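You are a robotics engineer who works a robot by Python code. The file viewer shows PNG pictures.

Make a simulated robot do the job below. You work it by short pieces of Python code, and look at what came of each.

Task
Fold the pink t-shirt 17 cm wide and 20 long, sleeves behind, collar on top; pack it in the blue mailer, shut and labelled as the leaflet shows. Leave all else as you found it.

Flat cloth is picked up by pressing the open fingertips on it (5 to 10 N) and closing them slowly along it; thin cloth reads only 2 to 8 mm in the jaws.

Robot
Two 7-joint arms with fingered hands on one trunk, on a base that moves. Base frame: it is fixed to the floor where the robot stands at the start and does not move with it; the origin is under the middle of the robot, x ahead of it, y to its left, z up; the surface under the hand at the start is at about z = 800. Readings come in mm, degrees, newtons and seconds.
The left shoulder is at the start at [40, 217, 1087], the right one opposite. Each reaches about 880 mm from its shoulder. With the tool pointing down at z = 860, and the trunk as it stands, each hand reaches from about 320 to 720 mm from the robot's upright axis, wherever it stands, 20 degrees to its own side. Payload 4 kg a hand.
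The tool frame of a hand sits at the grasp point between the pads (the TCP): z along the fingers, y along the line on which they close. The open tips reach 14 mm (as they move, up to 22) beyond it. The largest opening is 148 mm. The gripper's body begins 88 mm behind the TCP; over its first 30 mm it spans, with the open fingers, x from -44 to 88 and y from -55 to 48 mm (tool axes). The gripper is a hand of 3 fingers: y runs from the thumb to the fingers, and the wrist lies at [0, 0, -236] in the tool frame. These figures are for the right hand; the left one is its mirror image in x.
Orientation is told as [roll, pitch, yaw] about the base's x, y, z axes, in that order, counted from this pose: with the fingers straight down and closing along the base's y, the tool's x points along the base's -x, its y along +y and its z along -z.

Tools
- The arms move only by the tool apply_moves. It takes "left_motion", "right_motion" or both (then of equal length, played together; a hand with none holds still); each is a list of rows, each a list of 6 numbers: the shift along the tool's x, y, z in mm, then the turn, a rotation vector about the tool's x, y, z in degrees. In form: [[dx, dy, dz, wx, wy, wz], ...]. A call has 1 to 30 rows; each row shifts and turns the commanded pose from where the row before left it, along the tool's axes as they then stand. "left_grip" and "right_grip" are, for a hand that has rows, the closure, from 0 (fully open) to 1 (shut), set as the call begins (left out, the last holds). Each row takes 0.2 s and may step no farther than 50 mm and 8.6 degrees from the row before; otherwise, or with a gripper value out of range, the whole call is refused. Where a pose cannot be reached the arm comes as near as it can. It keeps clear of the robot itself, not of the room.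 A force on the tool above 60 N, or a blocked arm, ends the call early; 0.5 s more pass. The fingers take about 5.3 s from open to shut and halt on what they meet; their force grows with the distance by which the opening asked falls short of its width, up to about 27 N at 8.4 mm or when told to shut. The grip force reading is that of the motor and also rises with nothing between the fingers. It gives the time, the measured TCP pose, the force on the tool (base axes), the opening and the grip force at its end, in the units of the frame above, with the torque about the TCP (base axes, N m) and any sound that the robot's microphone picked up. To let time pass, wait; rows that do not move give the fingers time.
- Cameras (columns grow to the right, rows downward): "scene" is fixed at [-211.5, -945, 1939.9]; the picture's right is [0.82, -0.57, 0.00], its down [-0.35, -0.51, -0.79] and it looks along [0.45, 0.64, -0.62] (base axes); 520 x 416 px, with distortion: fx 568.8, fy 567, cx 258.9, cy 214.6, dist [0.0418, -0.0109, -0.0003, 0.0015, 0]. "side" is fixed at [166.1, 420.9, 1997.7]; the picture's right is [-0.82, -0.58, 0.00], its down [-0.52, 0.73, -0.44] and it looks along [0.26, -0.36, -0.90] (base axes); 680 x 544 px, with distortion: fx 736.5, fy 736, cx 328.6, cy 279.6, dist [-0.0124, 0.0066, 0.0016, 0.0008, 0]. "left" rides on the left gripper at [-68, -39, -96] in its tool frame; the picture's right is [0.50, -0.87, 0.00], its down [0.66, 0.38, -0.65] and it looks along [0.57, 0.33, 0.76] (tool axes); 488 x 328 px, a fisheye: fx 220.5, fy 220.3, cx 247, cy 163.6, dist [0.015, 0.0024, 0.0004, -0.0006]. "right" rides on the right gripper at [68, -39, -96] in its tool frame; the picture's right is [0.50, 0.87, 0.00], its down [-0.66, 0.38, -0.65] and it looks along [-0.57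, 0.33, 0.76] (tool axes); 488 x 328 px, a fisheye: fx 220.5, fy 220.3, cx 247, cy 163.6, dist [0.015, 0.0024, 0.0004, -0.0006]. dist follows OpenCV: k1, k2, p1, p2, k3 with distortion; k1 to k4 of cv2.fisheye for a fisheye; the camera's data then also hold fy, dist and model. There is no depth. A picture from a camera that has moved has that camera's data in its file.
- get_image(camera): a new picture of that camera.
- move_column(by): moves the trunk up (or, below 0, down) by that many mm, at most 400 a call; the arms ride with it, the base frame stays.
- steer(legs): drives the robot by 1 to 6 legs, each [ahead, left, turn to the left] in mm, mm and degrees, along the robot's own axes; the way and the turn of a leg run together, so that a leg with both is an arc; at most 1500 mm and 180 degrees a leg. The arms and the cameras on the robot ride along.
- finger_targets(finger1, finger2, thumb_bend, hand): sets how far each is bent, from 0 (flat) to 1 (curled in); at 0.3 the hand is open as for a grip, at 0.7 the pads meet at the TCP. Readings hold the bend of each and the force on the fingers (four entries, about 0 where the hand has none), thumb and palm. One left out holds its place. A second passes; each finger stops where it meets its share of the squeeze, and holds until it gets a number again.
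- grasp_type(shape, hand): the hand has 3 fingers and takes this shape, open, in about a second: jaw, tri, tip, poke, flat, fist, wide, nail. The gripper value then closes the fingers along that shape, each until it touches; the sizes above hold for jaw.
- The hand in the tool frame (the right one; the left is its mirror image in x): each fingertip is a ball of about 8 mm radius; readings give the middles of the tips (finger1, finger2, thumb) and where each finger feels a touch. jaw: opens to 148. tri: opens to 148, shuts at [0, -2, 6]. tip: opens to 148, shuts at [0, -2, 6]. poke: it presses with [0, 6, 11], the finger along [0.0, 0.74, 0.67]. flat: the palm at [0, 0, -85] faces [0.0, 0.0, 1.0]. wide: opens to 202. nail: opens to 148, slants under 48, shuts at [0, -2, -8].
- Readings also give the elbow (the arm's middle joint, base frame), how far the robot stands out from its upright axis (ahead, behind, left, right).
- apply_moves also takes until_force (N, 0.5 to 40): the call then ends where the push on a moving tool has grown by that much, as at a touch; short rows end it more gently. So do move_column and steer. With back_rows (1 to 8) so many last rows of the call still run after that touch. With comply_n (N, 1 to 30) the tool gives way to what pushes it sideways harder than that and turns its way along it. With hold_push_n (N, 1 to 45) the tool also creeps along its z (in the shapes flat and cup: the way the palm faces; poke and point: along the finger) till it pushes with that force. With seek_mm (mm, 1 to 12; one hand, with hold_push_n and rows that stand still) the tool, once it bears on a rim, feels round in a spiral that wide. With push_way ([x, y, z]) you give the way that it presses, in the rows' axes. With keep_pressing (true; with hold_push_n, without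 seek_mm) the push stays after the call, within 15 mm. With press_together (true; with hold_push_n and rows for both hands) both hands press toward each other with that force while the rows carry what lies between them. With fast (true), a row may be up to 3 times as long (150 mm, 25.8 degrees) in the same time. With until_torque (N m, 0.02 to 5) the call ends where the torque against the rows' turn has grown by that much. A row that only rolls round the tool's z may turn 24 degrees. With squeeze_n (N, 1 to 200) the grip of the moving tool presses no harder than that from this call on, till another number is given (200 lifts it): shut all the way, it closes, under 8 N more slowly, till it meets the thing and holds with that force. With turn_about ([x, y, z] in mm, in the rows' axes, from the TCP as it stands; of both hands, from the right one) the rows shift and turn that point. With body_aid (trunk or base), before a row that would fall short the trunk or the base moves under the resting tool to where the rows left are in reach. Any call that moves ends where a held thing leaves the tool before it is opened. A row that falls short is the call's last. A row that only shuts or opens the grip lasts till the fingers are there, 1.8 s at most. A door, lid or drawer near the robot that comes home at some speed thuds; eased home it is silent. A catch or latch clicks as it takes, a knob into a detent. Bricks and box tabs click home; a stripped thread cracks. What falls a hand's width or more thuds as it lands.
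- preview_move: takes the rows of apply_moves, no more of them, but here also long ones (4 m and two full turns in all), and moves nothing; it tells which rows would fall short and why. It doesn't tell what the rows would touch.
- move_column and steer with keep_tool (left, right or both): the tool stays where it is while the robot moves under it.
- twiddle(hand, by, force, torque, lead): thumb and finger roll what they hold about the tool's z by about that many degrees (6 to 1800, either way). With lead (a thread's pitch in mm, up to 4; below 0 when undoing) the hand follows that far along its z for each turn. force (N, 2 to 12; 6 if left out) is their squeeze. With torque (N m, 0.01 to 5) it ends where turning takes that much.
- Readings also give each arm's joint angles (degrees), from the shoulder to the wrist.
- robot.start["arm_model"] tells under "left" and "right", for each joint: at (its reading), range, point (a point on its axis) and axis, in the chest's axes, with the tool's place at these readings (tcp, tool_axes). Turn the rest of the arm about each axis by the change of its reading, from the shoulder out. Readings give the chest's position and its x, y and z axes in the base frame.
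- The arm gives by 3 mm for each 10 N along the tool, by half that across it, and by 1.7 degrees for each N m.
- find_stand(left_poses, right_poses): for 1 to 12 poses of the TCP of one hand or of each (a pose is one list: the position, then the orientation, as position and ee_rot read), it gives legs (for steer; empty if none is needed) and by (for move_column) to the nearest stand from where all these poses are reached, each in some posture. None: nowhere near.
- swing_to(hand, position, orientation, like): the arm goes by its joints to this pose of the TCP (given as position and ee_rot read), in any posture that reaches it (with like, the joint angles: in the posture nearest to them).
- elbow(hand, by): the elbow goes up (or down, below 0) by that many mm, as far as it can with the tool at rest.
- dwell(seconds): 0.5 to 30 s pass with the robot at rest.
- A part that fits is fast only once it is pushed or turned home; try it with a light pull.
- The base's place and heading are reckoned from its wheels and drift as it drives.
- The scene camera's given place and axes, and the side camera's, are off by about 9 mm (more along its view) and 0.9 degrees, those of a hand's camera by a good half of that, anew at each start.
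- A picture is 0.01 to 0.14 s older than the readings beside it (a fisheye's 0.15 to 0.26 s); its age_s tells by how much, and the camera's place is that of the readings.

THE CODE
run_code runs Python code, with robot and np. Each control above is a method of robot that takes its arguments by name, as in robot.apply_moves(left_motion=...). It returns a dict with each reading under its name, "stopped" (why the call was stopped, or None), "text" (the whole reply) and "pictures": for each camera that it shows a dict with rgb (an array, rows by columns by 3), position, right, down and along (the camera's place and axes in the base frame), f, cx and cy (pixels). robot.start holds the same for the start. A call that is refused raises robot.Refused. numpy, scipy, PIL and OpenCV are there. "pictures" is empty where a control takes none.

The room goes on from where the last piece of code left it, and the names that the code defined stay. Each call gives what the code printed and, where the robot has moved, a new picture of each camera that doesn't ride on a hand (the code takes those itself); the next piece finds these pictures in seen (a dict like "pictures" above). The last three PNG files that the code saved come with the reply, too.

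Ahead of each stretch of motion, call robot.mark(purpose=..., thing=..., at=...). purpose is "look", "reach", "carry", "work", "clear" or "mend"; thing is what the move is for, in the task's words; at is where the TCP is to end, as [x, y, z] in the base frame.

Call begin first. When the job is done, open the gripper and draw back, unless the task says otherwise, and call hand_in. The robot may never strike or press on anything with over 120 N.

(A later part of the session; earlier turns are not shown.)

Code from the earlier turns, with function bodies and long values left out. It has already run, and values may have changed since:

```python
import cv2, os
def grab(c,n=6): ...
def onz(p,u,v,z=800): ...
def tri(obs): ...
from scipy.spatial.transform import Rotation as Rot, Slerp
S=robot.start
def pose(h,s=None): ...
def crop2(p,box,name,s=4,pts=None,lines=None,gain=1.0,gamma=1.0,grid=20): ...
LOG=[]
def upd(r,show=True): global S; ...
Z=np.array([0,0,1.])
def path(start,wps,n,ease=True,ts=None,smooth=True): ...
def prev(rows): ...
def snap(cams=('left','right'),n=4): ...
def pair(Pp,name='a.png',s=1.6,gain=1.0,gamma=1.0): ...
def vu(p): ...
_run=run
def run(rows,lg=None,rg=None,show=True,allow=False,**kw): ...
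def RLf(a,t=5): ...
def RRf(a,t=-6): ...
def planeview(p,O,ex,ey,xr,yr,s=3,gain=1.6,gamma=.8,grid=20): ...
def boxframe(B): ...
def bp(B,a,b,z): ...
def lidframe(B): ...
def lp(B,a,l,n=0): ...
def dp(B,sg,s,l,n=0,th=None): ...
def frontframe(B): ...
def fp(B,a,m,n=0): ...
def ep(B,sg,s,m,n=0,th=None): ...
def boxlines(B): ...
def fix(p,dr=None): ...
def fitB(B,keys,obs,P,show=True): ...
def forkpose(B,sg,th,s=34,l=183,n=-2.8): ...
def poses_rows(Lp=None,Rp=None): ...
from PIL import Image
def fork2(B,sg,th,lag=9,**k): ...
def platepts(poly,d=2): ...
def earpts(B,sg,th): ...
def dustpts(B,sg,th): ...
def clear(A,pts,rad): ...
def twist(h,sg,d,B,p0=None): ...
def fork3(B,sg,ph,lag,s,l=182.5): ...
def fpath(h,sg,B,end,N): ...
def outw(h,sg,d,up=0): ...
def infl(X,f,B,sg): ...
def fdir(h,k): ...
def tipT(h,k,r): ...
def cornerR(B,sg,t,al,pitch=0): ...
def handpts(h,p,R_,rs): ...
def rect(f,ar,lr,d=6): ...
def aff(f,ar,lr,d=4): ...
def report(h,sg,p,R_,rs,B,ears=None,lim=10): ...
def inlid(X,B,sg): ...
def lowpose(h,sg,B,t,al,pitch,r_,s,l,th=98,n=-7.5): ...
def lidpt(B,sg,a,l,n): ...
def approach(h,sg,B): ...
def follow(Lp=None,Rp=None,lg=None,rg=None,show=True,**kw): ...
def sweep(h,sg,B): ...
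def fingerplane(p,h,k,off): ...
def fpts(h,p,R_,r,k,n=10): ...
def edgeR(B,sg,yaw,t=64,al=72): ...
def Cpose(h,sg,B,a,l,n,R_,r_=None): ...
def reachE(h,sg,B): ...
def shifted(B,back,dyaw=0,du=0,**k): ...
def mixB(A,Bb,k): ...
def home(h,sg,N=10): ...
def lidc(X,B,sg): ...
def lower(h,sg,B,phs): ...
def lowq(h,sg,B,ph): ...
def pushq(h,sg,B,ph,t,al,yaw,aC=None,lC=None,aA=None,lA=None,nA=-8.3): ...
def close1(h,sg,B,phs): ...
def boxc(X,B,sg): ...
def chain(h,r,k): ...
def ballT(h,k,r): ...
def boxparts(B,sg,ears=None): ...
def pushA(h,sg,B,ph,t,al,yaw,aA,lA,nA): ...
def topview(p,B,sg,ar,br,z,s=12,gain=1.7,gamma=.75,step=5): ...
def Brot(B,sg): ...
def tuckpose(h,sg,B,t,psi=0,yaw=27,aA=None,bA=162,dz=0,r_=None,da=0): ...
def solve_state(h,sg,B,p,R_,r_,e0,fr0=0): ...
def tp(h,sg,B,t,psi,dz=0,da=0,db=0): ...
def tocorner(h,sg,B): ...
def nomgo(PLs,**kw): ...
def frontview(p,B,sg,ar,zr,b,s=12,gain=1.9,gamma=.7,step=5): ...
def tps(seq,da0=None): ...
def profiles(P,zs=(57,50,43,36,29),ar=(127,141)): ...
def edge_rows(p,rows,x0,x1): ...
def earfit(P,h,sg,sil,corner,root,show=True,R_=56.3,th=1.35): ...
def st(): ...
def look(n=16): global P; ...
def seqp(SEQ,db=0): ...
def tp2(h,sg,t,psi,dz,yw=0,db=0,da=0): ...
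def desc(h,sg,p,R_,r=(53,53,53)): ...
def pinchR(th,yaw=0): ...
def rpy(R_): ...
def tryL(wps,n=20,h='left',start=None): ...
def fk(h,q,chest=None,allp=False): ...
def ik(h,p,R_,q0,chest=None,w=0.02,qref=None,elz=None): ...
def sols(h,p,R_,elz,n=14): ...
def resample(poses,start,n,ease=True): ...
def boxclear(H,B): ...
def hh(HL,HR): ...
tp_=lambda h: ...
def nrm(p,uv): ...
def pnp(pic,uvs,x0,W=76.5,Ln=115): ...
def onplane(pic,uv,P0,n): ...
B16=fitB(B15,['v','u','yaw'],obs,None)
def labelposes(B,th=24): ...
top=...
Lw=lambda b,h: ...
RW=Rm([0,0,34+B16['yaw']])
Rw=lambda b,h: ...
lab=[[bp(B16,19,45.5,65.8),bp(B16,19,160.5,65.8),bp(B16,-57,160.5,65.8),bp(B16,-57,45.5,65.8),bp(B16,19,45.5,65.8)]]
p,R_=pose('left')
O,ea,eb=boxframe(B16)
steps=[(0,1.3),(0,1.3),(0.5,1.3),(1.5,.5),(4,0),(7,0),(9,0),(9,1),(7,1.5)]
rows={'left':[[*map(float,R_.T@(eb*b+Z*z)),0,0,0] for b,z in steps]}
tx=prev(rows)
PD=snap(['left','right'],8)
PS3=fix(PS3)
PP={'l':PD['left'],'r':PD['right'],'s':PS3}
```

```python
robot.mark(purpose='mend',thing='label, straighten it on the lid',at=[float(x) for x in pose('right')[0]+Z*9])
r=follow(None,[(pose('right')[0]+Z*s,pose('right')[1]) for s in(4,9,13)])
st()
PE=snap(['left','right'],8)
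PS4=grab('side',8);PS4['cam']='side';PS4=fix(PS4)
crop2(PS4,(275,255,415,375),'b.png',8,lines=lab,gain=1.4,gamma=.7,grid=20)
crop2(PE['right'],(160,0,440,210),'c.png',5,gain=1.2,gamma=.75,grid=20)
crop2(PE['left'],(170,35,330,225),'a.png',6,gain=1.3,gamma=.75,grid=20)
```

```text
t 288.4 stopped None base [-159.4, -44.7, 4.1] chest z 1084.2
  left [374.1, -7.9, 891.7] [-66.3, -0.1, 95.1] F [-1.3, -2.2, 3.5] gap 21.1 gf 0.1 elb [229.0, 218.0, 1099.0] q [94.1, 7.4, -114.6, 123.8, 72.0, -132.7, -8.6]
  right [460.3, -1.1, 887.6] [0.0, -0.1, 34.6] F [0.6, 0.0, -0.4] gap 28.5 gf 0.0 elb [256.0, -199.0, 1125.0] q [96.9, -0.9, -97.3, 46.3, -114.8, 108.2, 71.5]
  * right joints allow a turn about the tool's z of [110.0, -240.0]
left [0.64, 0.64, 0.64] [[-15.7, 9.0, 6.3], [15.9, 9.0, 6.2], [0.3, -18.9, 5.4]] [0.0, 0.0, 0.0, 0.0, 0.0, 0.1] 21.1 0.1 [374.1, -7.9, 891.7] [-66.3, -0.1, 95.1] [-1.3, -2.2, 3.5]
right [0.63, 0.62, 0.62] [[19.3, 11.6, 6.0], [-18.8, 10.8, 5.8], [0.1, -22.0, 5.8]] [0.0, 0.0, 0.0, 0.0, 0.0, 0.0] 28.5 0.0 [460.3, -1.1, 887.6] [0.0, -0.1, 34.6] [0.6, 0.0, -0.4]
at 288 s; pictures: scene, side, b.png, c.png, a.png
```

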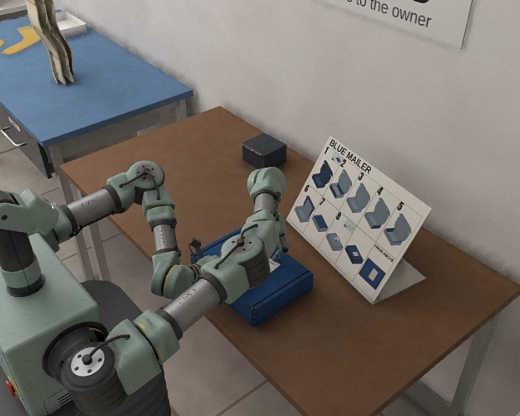

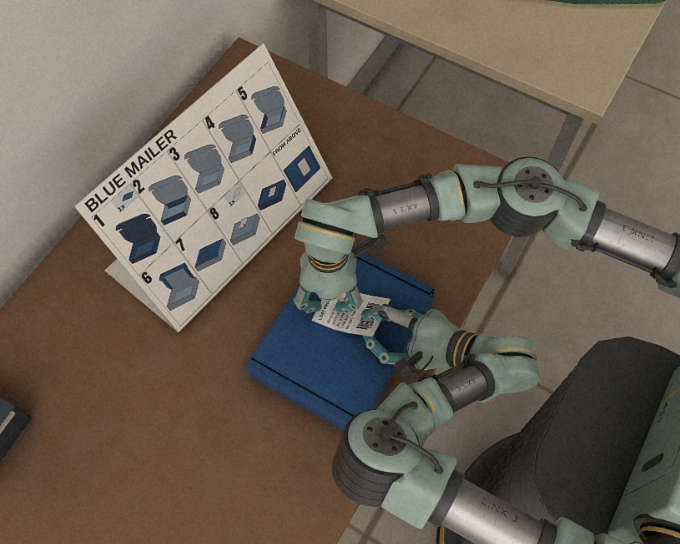

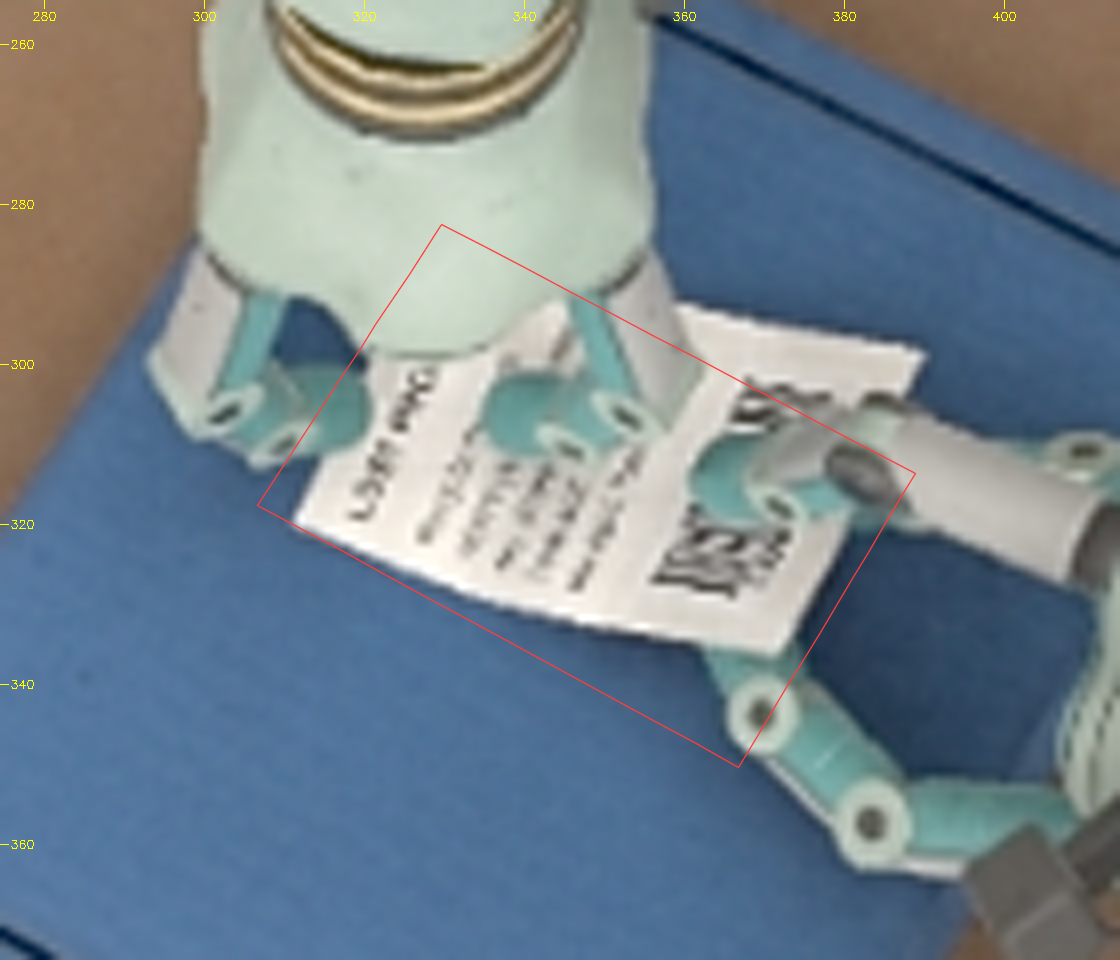

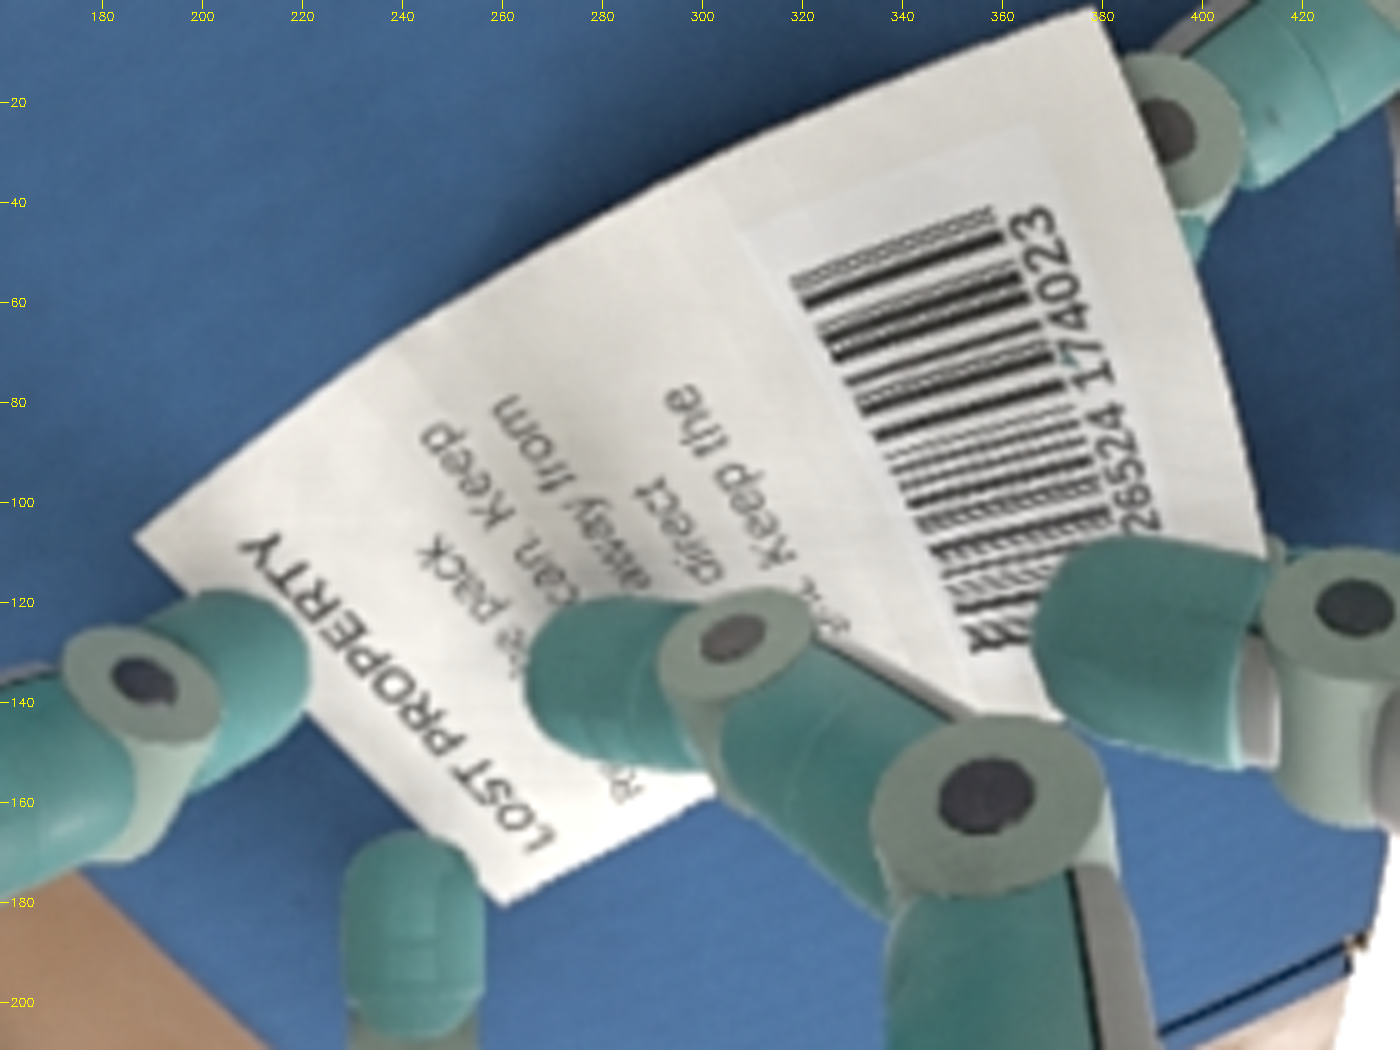

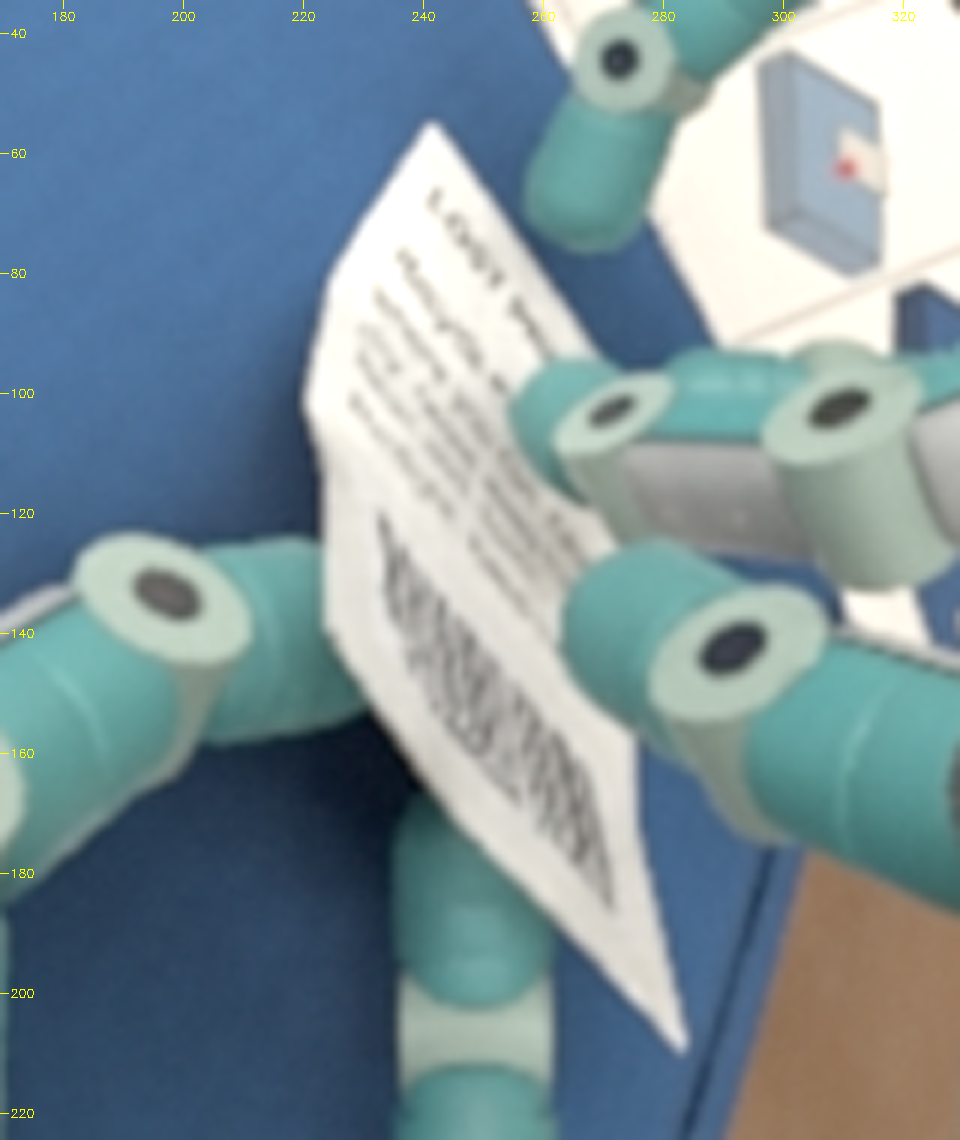

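```python
def prof(pic,A,Bq,uvs):
    A=bp(B16,A[0],A[1],66);Bq=bp(B16,Bq[0],Bq[1],66);n=np.cross(Bq-A,Z);n/=np.linalg.norm(n)
    return [boxc(onplane(pic,uv,A,n),B16,1).round(1).tolist() for uv in uvs]
PP={'l':PE['left'],'r':PE['right'],'s':PS4}
for nm,k in(('NL',dict(l=(223.5,139),s=(371.5,336.3))),('NR',dict(l=(283.5,210.5),r=(378,1),s=(390.5,298.8))),('FL',dict(l=(241.5,54.3),r=(260.3,181),s=(311,320)))):
    X,e=tri([(PP[c],*uv) for c,uv in k.items()]);print(nm,boxc(X,B16,1).round(1),e)
print('FR',boxc(onz(PE['right'],186.3,107.3,866.3),B16,1),'FL',boxc(onz(PE['right'],260.3,181,866.3),B16,1))
print('left edge',prof(PE['left'],(19.7,53.5),(6,158),[(241.5,54.3),(232,68),(224.3,82),(220,101),(223.8,113),(223.5,139)]))
print('left edge side',prof(PS4,(18.8,54),(5.5,158),[(311,320),(325,325.7),(340,330.7),(355,333.7),(371.5,336.3)]))
print('right edge',prof(PE['right'],(-52.7,44.4),(-66,152),[(186.3,107.3),(210,88.3),(237,68.3),(270,48),(305,30),(340,14.5),(378,1)]))
a=PE['right']['rgbf'].mean(2);g=cv2.GaussianBlur(a,(0,0),0.8)[0:200,170:430]
Image.fromarray(cv2.resize(np.clip((g-140)*4,0,255).astype(np.uint8),None,fx=5,fy=5,interpolation=cv2.INTER_CUBIC)).save('c.png')
```

```text
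NL [  6.5 159.5  97.1] [1.1, 1.1]
NR [-67.1 153.4  94.7] [0.7, 2.2, 2.5]
FL [20.6 54.6 67.6] [1.6, 1.4, 0.8]
FR [-52.47876383  43.56522634  66.        ] FL [23.83521039 52.88221808 66.        ]
left edge [[19.9, 52.2, 64.3], [17.0, 74.2, 63.0], [14.3, 94.5, 64.3], [11.0, 120.0, 73.0], [9.0, 135.1, 84.0], [6.1, 157.3, 94.6]]
left edge side [[18.8, 53.7, 65.2], [15.6, 79.0, 64.5], [12.2, 105.8, 68.5], [8.8, 131.9, 80.8], [5.3, 159.7, 96.8]]
right edge [[-52.6, 43.9, 66.6], [-55.0, 63.0, 67.0], [-57.3, 81.9, 67.9], [-59.8, 102.2, 73.4], [-62.1, 120.2, 81.1], [-64.0, 135.8, 88.7], [-65.8, 150.4, 97.8]]
at 288 s; pictures: c.png
```

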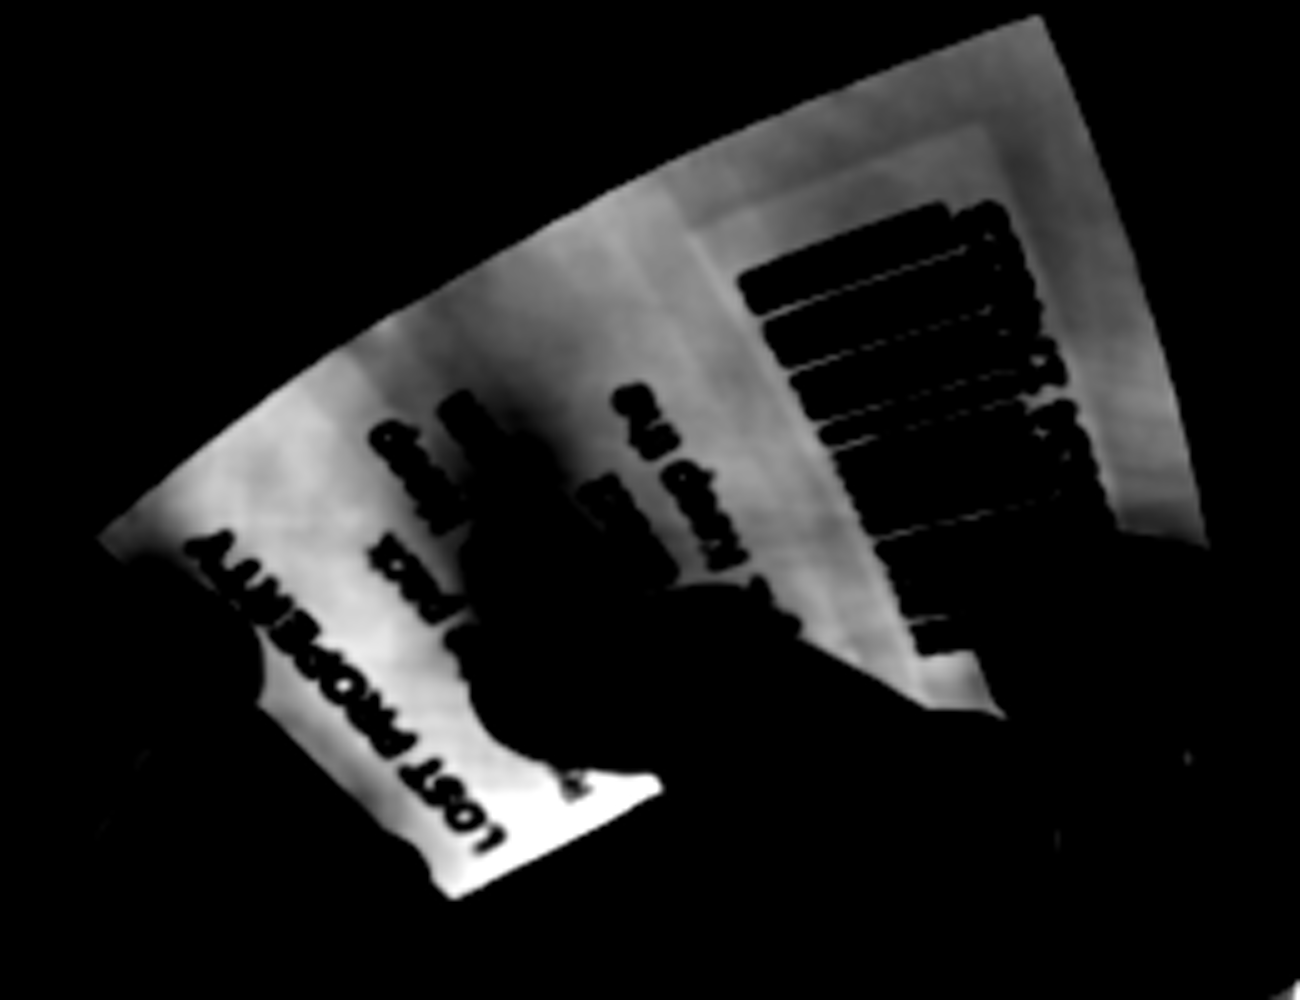

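```python
pl,Rl=pose('left');pr,Rr=pose('right')
WR=[(bp(B16,-40,68,65.8+15+12),Rr),(bp(B16,-82,80,65.8+15+11),Rr),(bp(B16,-96,85,65.8+15+1.5),Rr)]
PRr=path((pr,Rr),WR,8,True)
PLl=[(pl-ea*s+Z*z,Rl) for s,z in((2,0),(5,-.3),(8,-.6),(10,-1),(11,-1),(11,-1),(11,-1),(11,-1))]
print([round(hh(handpts('left',*a,15),handpts('right',*b,22))[0]) for a,b in zip(PLl,PRr)])
rows=poses_rows(PLl,PRr);tx=prev(rows);print(tx);assert 'every row' in tx
robot.mark(purpose='mend',thing='label, take its near end again while the box is held',at=[float(x) for x in PLl[-1][0]])
r=run(rows,1.0,None)
r=_run({'right':[[0,0,2.5,0,0,0],[0,0,2.5,0,0,0],[0,0,1,0,0,0]]+[[0]*6]*2},hold_push_n=20,keep_pressing=True)
st()
PE=snap(['left','right'],4);pair(PE,'hands.png',gain=1.1)
PS4=grab('side',6);PS4['cam']='side';PS4=fix(PS4)
crop2(PS4,(275,255,415,375),'b.png',8,lines=lab,gain=1.4,gamma=.7,grid=20)
```

```text
[14, 15, 17, 22, 30, 38, 40, 42]
every row is in reach
left fingertips at the last pose, as now bent (base frame): [[375.0, -3.0, 880.0], [378.0, -35.0, 880.0], [388.0, -18.0, 905.0]]
right fingertips at the last pose, as now bent (base frame): [[421.0, -82.0, 877.0], [453.0, -61.0, 877.0], [456.0, -99.0, 877.0]]
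t 290.5 stopped None base [-159.4, -44.7, 4.1] chest z 1084.2
  left [374.6, -19.0, 890.4] [-66.3, -0.1, 95.1] F [-1.1, -2.9, 3.0] gap 1.1 gf 12.6 elb [230.0, 207.0, 1097.0] q [93.8, 5.7, -114.2, 122.4, 72.7, -133.0, -8.3]
  right [443.9, -81.1, 883.1] [0.0, -0.2, 34.6] F [0.2, 0.5, -0.1] gap 28.5 gf 0.0 elb [259.0, -296.0, 1127.0] q [97.3, 14.4, -96.8, 67.2, -115.7, 106.5, 77.9]
  * left_touch [None, None, [-0.2, -2.4, 5.3]]
  * left joints allow a turn about the tool's z of [180.0, -260.0]
  * right joints allow a turn about the tool's z of [100.0, -250.0]
t 292.2 stopped None base [-159.4, -44.7, 4.1] chest z 1084.3
  left [373.2, -18.8, 891.2] [-66.3, -0.1, 95.2] F [-1.8, -2.8, 3.3] gap 1.1 gf 12.0 elb [230.0, 208.0, 1097.0] q [93.7, 5.7, -114.2, 122.2, 72.5, -132.7, -8.6]
  right [444.2, -81.3, 878.9] [-0.6, -0.5, 34.6] F [0.2, -1.7, 17.4] gap 27.4 gf 0.1 elb [259.0, -296.0, 1124.0] q [96.7, 14.3, -97.0, 67.1, -116.2, 105.7, 78.4]
  * left_mean force [-1.11, -2.77, 3.36]
  * left_touch [None, None, [0.2, -2.0, 4.6]]
  * right_mean force [1.38, -3.31, 19.21]
  * right_still pressing with 20
  * right_touch [[11.9, 10.7, 12.5], [-11.2, 11.0, 13.2], [2.4, -19.3, 13.6]]
  * right joints allow a turn about the tool's z of [100.0, -250.0]
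left [0.71, 0.71, 0.7] [[-6.0, 3.9, 5.1], [4.5, 3.7, 4.4], [0.2, -7.1, 5.0]] [0.1, 0.1, 0.1, 0.0, 11.3, 0.1] 1.1 12.0 [373.2, -18.8, 891.2] [-66.3, -0.1, 95.2] [-1.8, -2.8, 3.3]
right [0.66, 0.66, 0.63] [[14.7, 7.4, 4.4], [-15.6, 7.7, 4.0], [-0.3, -17.6, 3.8]] [2.6, 2.5, 0.1, 0.0, 12.9, 0.0] 27.4 0.1 [444.2, -81.3, 878.9] [-0.6, -0.5, 34.6] [0.2, -1.7, 17.4]
at 292 s; pictures: scene, side, hands.png, b.png
```

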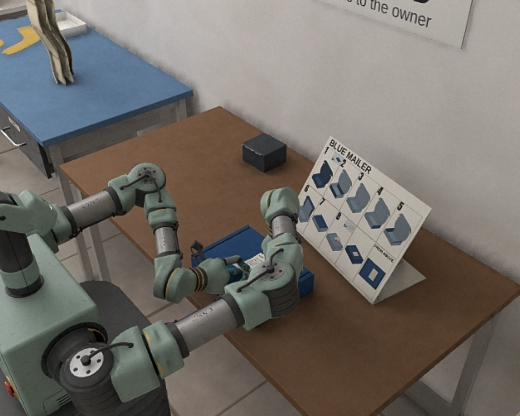

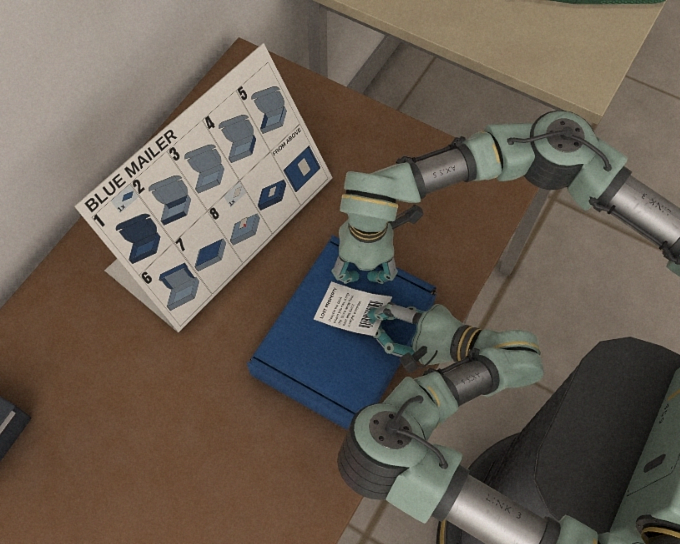

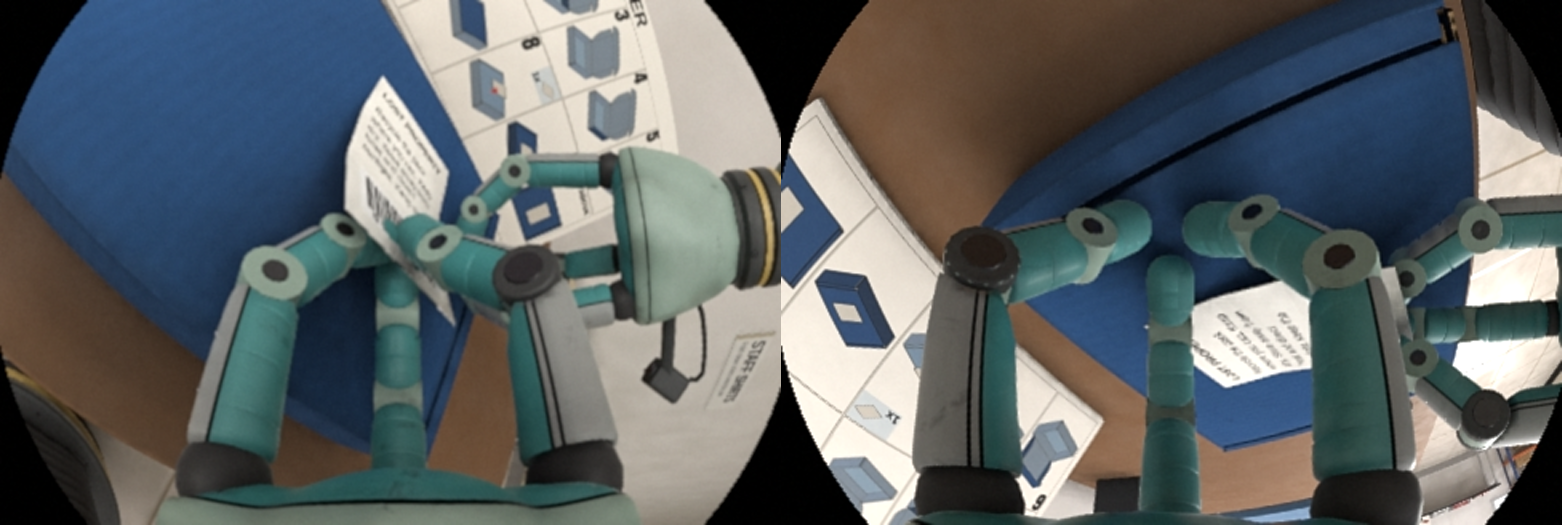

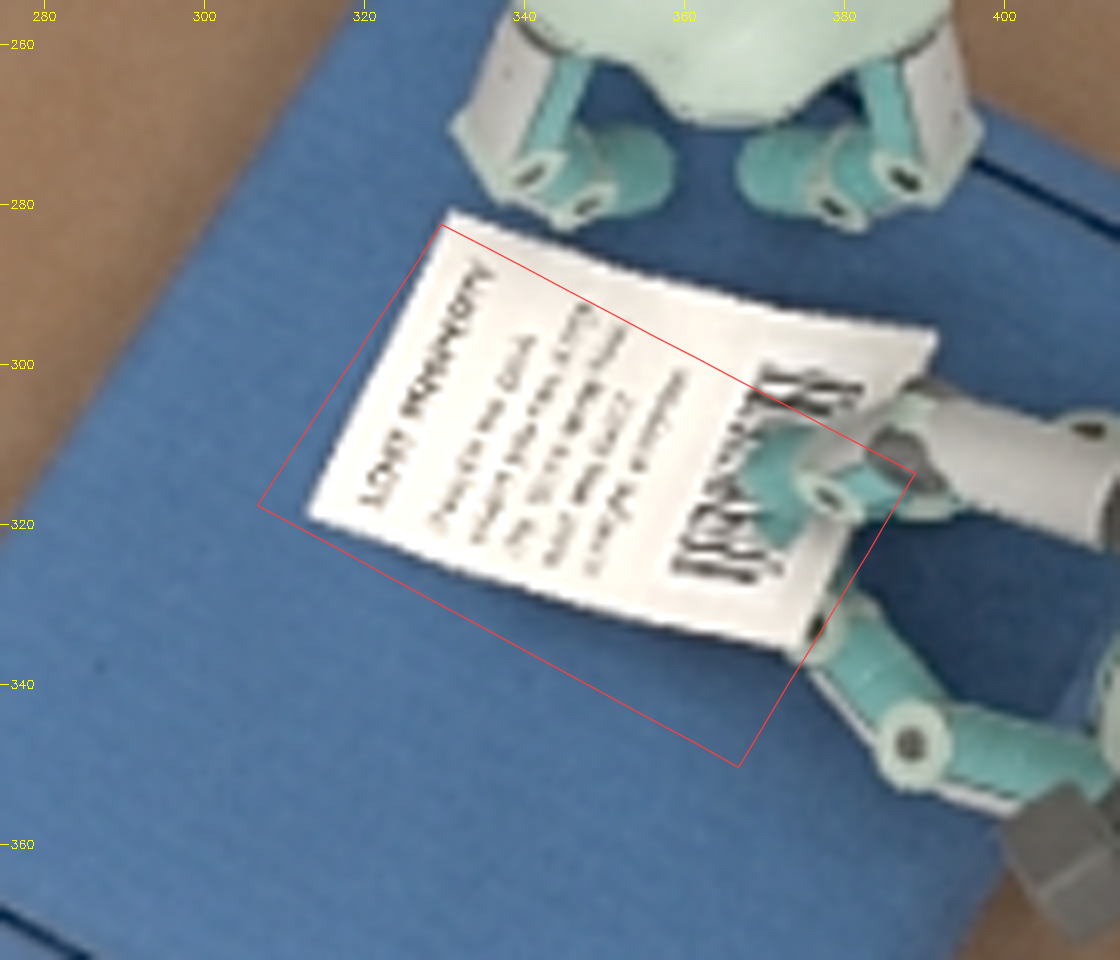

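```python
crop2(PS4,(235,225,445,445),'b.png',5,gain=1.8,gamma=.7,grid=20)
def subline(pic,p0,p1,mode,w=3.0,n=25):
    # sub-pixel line: mode 'dark' = centre of a dark line, 'edge' = strongest gradient
    from scipy.ndimage import map_coordinates as mc
    g=pic['rgbf'] if mode!='blue' else pic['rgbf'][...,2:3]-pic['rgbf'][...,0:1]
    g=g.mean(2);p0,p1=np.array(p0,float),np.array(p1,float);d=(p1-p0)/np.linalg.norm(p1-p0);nn=np.array([-d[1],d[0]]);s=np.arange(-w,w+.01,.1);out=[]
    for t in np.linspace(0,1,n):
        c=p0+(p1-p0)*t;q=c+s[:,None]*nn;v=np.mean([mc(g,[q[:,1]+k*d[1],q[:,0]+k*d[0]],order=3 if False else 1) for k in(-1,-.5,0,.5,1)],0)
        if mode=='dark': wt=np.clip(np.median(v)-v,0,None)**2;o=(wt*s).sum()/wt.sum()
        else: wt=np.gradient(v)**2;o=(wt*s).sum()/wt.sum()
        out.append(c+o*nn)
    return np.array(out)
def lineB(pic,p0,p1,mode,B,z=865.8,**k):
    q=np.array([boxc(onz(pic,*uv,z),B,1)[:2] for uv in subline(pic,p0,p1,mode,**k)]);c=q.mean(0);d=np.linalg.svd(q-c)[2][0]
    ang=np.degrees(np.arctan(d[0]/d[1])) if abs(d[1])>abs(d[0]) else np.degrees(np.arctan(-d[1]/d[0]))
    return c.round(1),round(-ang,2),round(np.std((q-c)@[-d[1],d[0]]),2)
print('gapL',lineB(PS4,(258,359),(345,409),'dark',B16))
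print('back',lineB(PS4,(258,348),(320,255),'blue',B16))
print('label far',lineB(PS4,(314.5,315.5),(329.3,284),'edge',B16))
print('label left',lineB(PS4,(315.5,319.7),(331,325),'edge',B16,n=10))
print('label right',lineB(PS4,(333,281.7),(350,287.3),'edge',B16,n=10))
print(boxc(pose('left')[0],B16,1))
```

```text
gapL (array([121.8,  97.7]), np.float64(0.37), np.float64(0.06))
back (array([7.4, 2.7]), np.float64(0.37), np.float64(0.05))
label far (array([-22.4,  50.5]), np.float64(6.84), np.float64(0.12))
label left (array([12.4, 73.6]), np.float64(9.18), np.float64(0.13))
label right (array([-64.3,  64.6]), np.float64(9.58), np.float64(0.46))
[-28.45158993 150.87363179  90.9       ]
at 292 s; pictures: b.png
```

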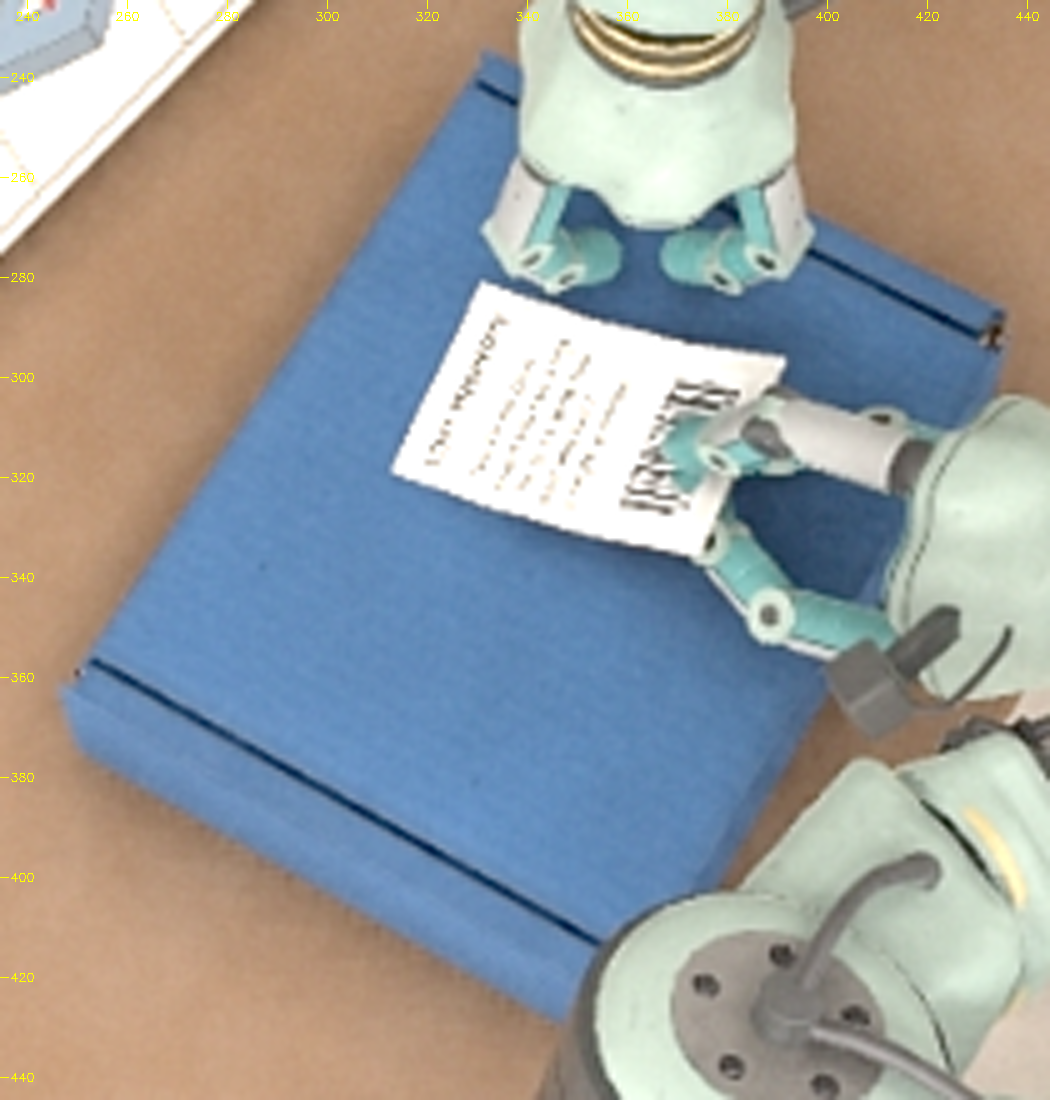

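```python
pl,Rl=pose('left');piv=bp(B16,-24.6,69.5,66)
def twist(pl,Rl,d):
    Rz=Rot.from_euler('z',-d,degrees=True).as_matrix();q=piv+Rz@(pl-piv);q[2]=pl[2];return q,Rz@Rl
PLl=[twist(pl,Rl,d) for d in np.arange(1,8)*1.0]
print(boxc(PLl[-1][0],B16,1));rows=poses_rows(PLl);tx=prev(rows);assert 'every row' in tx,tx
robot.mark(purpose='mend',thing='label, swing it square',at=[float(x) for x in PLl[-1][0]])
r=_run(rows,until_force=8)
st()
PS4=grab('side',6);PS4['cam']='side';PS4=fix(PS4)
PE=snap(['left','right'],3);pair(PE,'hands.png',gain=1.1)
crop2(PS4,(275,255,415,375),'b.png',8,lines=lab,gain=1.4,gamma=.7,grid=20)
def meas(pic):
    print('gapL',lineB(pic,(258,359),(345,409),'dark',B16,w=4),'back',lineB(pic,(258,348),(320,255),'blue',B16,w=4))
    print('label far',lineB(pic,(313.5,315),(329.3,285),'edge',B16,w=4.))
meas(PS4)
```

```text
[-18.50592969 150.73647582  90.9       ]
t 294.9 stopped None base [-159.4, -44.7, 4.1] chest z 1084.3
  left [374.7, -9.5, 890.7] [-66.4, -0.1, 88.4] F [-0.7, -2.2, 3.4] gap 1.1 gf 12.3 elb [225.0, 242.0, 1100.0] q [94.5, 11.1, -116.2, 126.1, 60.0, -121.7, -18.7]
  right [444.0, -79.9, 881.0] [-0.1, -0.6, 34.7] F [0.0, 0.3, 21.0] gap 29.2 gf 0.0 elb [259.0, -295.0, 1124.0] q [96.8, 14.3, -96.7, 66.8, -115.9, 105.9, 77.9]
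  * left_touch [None, None, [-0.1, -1.7, 4.2]]
  * right_still pressing with 20
  * right_touch [[18.1, 10.2, 14.7], [-19.1, 10.6, 15.7], [2.3, -26.0, 15.0]]
  * left joints allow a turn about the tool's z of [180.0, -240.0]
left [0.71, 0.71, 0.7] [[-6.0, 3.9, 5.1], [4.5, 3.7, 4.4], [0.2, -7.1, 5.0]] [0.1, 0.0, 0.0, 0.0, 11.3, 0.0] 1.1 12.3 [374.7, -9.5, 890.7] [-66.4, -0.1, 88.4] [-0.7, -2.2, 3.4]
right [0.62, 0.62, 0.62] [[19.2, 11.2, 5.3], [-20.5, 11.9, 5.7], [-0.1, -24.1, 6.2]] [7.8, 6.3, 0.0, 0.0, 7.4, 0.1] 29.2 0.0 [444.0, -79.9, 881.0] [-0.1, -0.6, 34.7] [0.0, 0.3, 21.0]
gapL (array([121.9,  97.7]), np.float64(0.36), np.float64(0.08)) back (array([7.4, 2.7]), np.float64(0.39), np.float64(0.06))
label far (array([-21.6,  48.9]), np.float64(1.63), np.float64(0.6))
at 295 s; pictures: scene, side, hands.png, b.png
```

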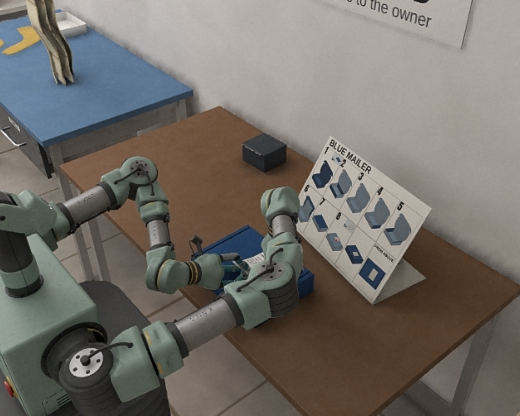

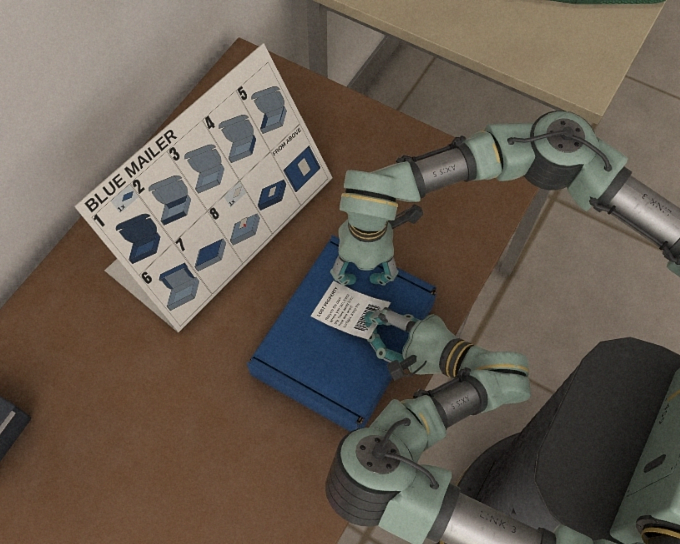

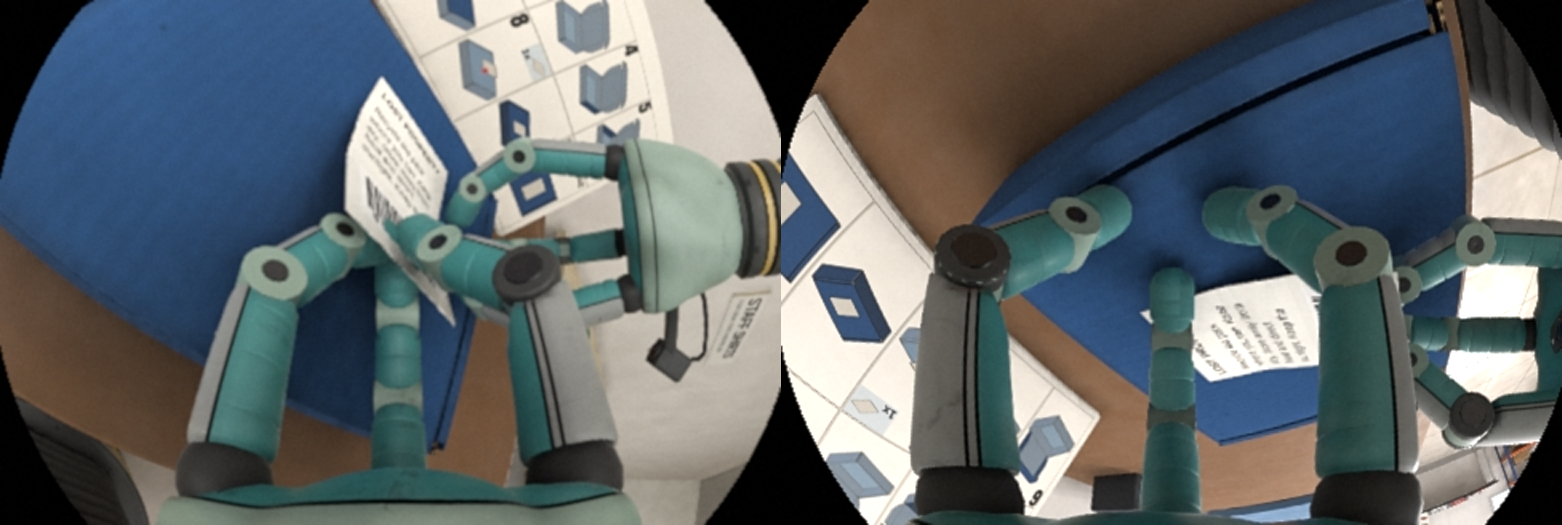

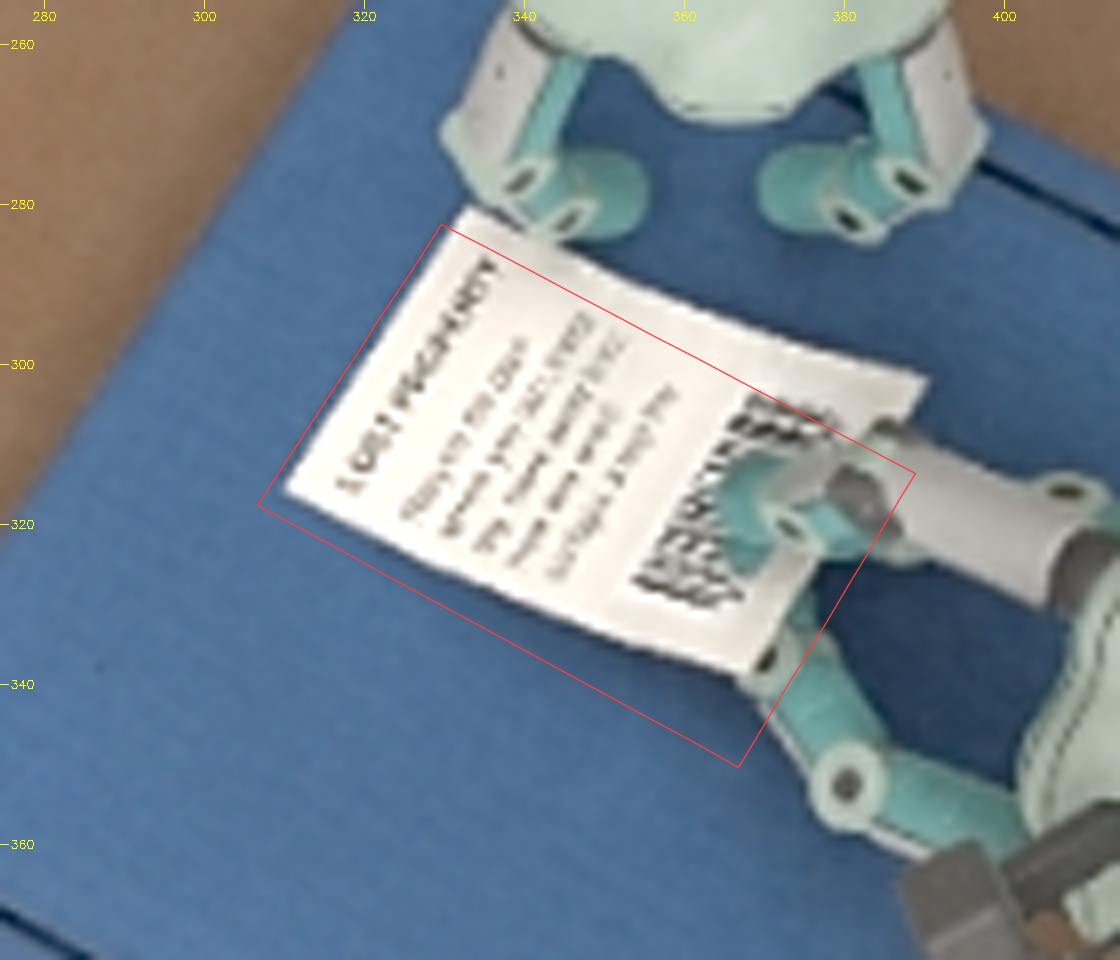

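```python
print('label far',lineB(PS4,(312,312.7),(330.7,283.3),'edge',B16,w=2.5))
print('corners',[boxc(onz(PS4,*uv,866),B16,1).round(1) for uv in((309.8,315.9),(332.7,280))])
print('gapR',lineB(PS4,(400,276),(428,290),'dark',B16,w=3))
pl,Rl=pose('left')
for rr in(15,17,20):
    print(rr,hh(handpts('left',pl,Rl,[8,8,rr]),handpts('right',bp(B16,-21.5,66,65.8+14),RW,25)))
```

```text
label far (array([-24.8,  48. ]), np.float64(0.15), np.float64(0.09))
corners [array([13.6, 48.3, 65.7]), array([-63.7,  47.4,  65.7])]
gapR (array([-128.3,  170.2]), np.float64(0.4), np.float64(0.06))
15 (np.float64(6.657260612400618), 'f2', 'f0')
17 (np.float64(5.236064708094792), 'f2', 'f0')
20 (np.float64(3.055555324041727), 'f2', 'f0')
at 295 s; pictures: none, as the robot has not moved
```

```python
pr,Rr=pose('right')
WR=[(pr+Z*16+ea*6,Rr),(bp(B16,-45,66,65.8+15+20),RW),(bp(B16,-24,64.5,65.8+15+6),RW)]
PRr=path((pr,Rr),WR,8,True)
print([round(hh(handpts('left',pl,Rl,8),handpts('right',*b,23))[0]) for b in PRr],[boxc(b[0],B16,1).round().tolist() for b in PRr])
robot.mark(purpose='work',thing='label, press its far end on the lid',at=[float(x) for x in bp(B16,-24,64.5,80)])
r=follow(None,PRr)
print(boxc(pose('right')[0],B16,1))
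dz=pose('right')[0][2]-881
r=_run({'right':[[0,0,float(max(dz,0)),0,0,0],[0,0,3,0,0,0],[0,0,2,0,0,0]]+[[0]*6]*4},hold_push_n=22,keep_pressing=True)
st()
for h in('left','right'): print(h,[np.round(boxc(pose(h)[0]+pose(h)[1]@np.array(t),B16,1),1) for t in (S.get(h+'_touch') or []) if t])
PE=snap(['left','right'],3);pair(PE,'hands.png',gain=1.1)
```

```text
[52, 51, 47, 37, 30, 25, 20, 17] [[-93.0, 86.0, 89.0], [-89.0, 85.0, 97.0], [-80.0, 81.0, 99.0], [-65.0, 74.0, 100.0], [-50.0, 67.0, 101.0], [-38.0, 65.0, 99.0], [-30.0, 65.0, 92.0], [-24.0, 64.0, 87.0]]
t 297.2 stopped None base [-159.4, -44.8, 4.1] chest z 1084.3
  left [375.3, -9.9, 890.2] [-66.4, -0.1, 88.4] F [-0.5, -1.5, 3.7] gap 1.1 gf 12.0 elb [225.0, 241.0, 1100.0] q [94.5, 11.1, -116.2, 126.2, 60.1, -122.0, -18.5]
  right [459.4, -10.7, 880.7] [-0.3, 0.5, 34.1] F [-0.6, -4.6, 11.5] gap 29.6 gf 0.0 elb [257.0, -204.0, 1122.0] q [96.5, -0.1, -98.4, 47.0, -114.3, 107.8, 72.0]
  * left_touch [None, None, [0.0, -2.1, 5.2]]
  * right_touch [[15.6, 12.8, 14.0], [-14.7, 9.9, 14.7], [-3.3, -23.8, 13.9]]
  * right joints allow a turn about the tool's z of [110.0, -240.0]
[-27.41405245  64.3001167   80.4       ]
t 299.0 stopped None base [-159.4, -44.7, 4.1] chest z 1084.3
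  left [375.2, -9.9, 890.4] [-66.4, -0.1, 88.4] F [0.4, -1.4, 3.7] gap 0.7 gf 12.2 elb [225.0, 242.0, 1100.0] q [94.5, 11.1, -116.2, 126.0, 59.9, -121.6, -18.8]
  right [459.4, -10.8, 881.1] [-0.3, 0.4, 34.1] F [-1.1, -6.0, 21.5] gap 28.1 gf 0.1 elb [257.0, -203.0, 1122.0] q [96.5, -0.2, -98.4, 46.7, -114.2, 107.7, 71.8]
  * left_mean force [0.55, -1.41, 3.61]
  * left_touch [None, None, [0.3, -1.5, 5.9]]
  * right_mean force [-1.27, -6.71, 23.38]
  * right_still pressing with 22
  * right_touch [[15.6, 13.3, 15.6], [-18.4, 11.0, 14.7], [-1.7, -24.0, 15.4]]
  * right joints allow a turn about the tool's z of [110.0, -240.0]
left [0.71, 0.71, 0.7] [[-6.0, 3.9, 5.1], [4.5, 3.7, 4.4], [0.2, -7.1, 5.0]] [0.1, 0.0, 0.0, 0.0, 11.2, 0.1] 0.7 12.2 [375.2, -9.9, 890.4] [-66.4, -0.1, 88.4] [0.4, -1.4, 3.7]
right [0.63, 0.63, 0.62] [[18.8, 9.9, 6.0], [-19.4, 10.8, 6.5], [-0.3, -22.0, 5.9]] [9.4, 5.3, 0.1, 0.0, 6.8, 0.0] 28.1 0.1 [459.4, -10.8, 881.1] [-0.3, 0.4, 34.1] [-1.1, -6.0, 21.5]
left [array([-20.7, 142.2,  89.1])]
right [array([-23.7,  84.5,  65.2]), array([-9. , 53.7, 65.9]), array([-47.7,  51.1,  65.5])]
at 299 s; pictures: scene, side, hands.png
```

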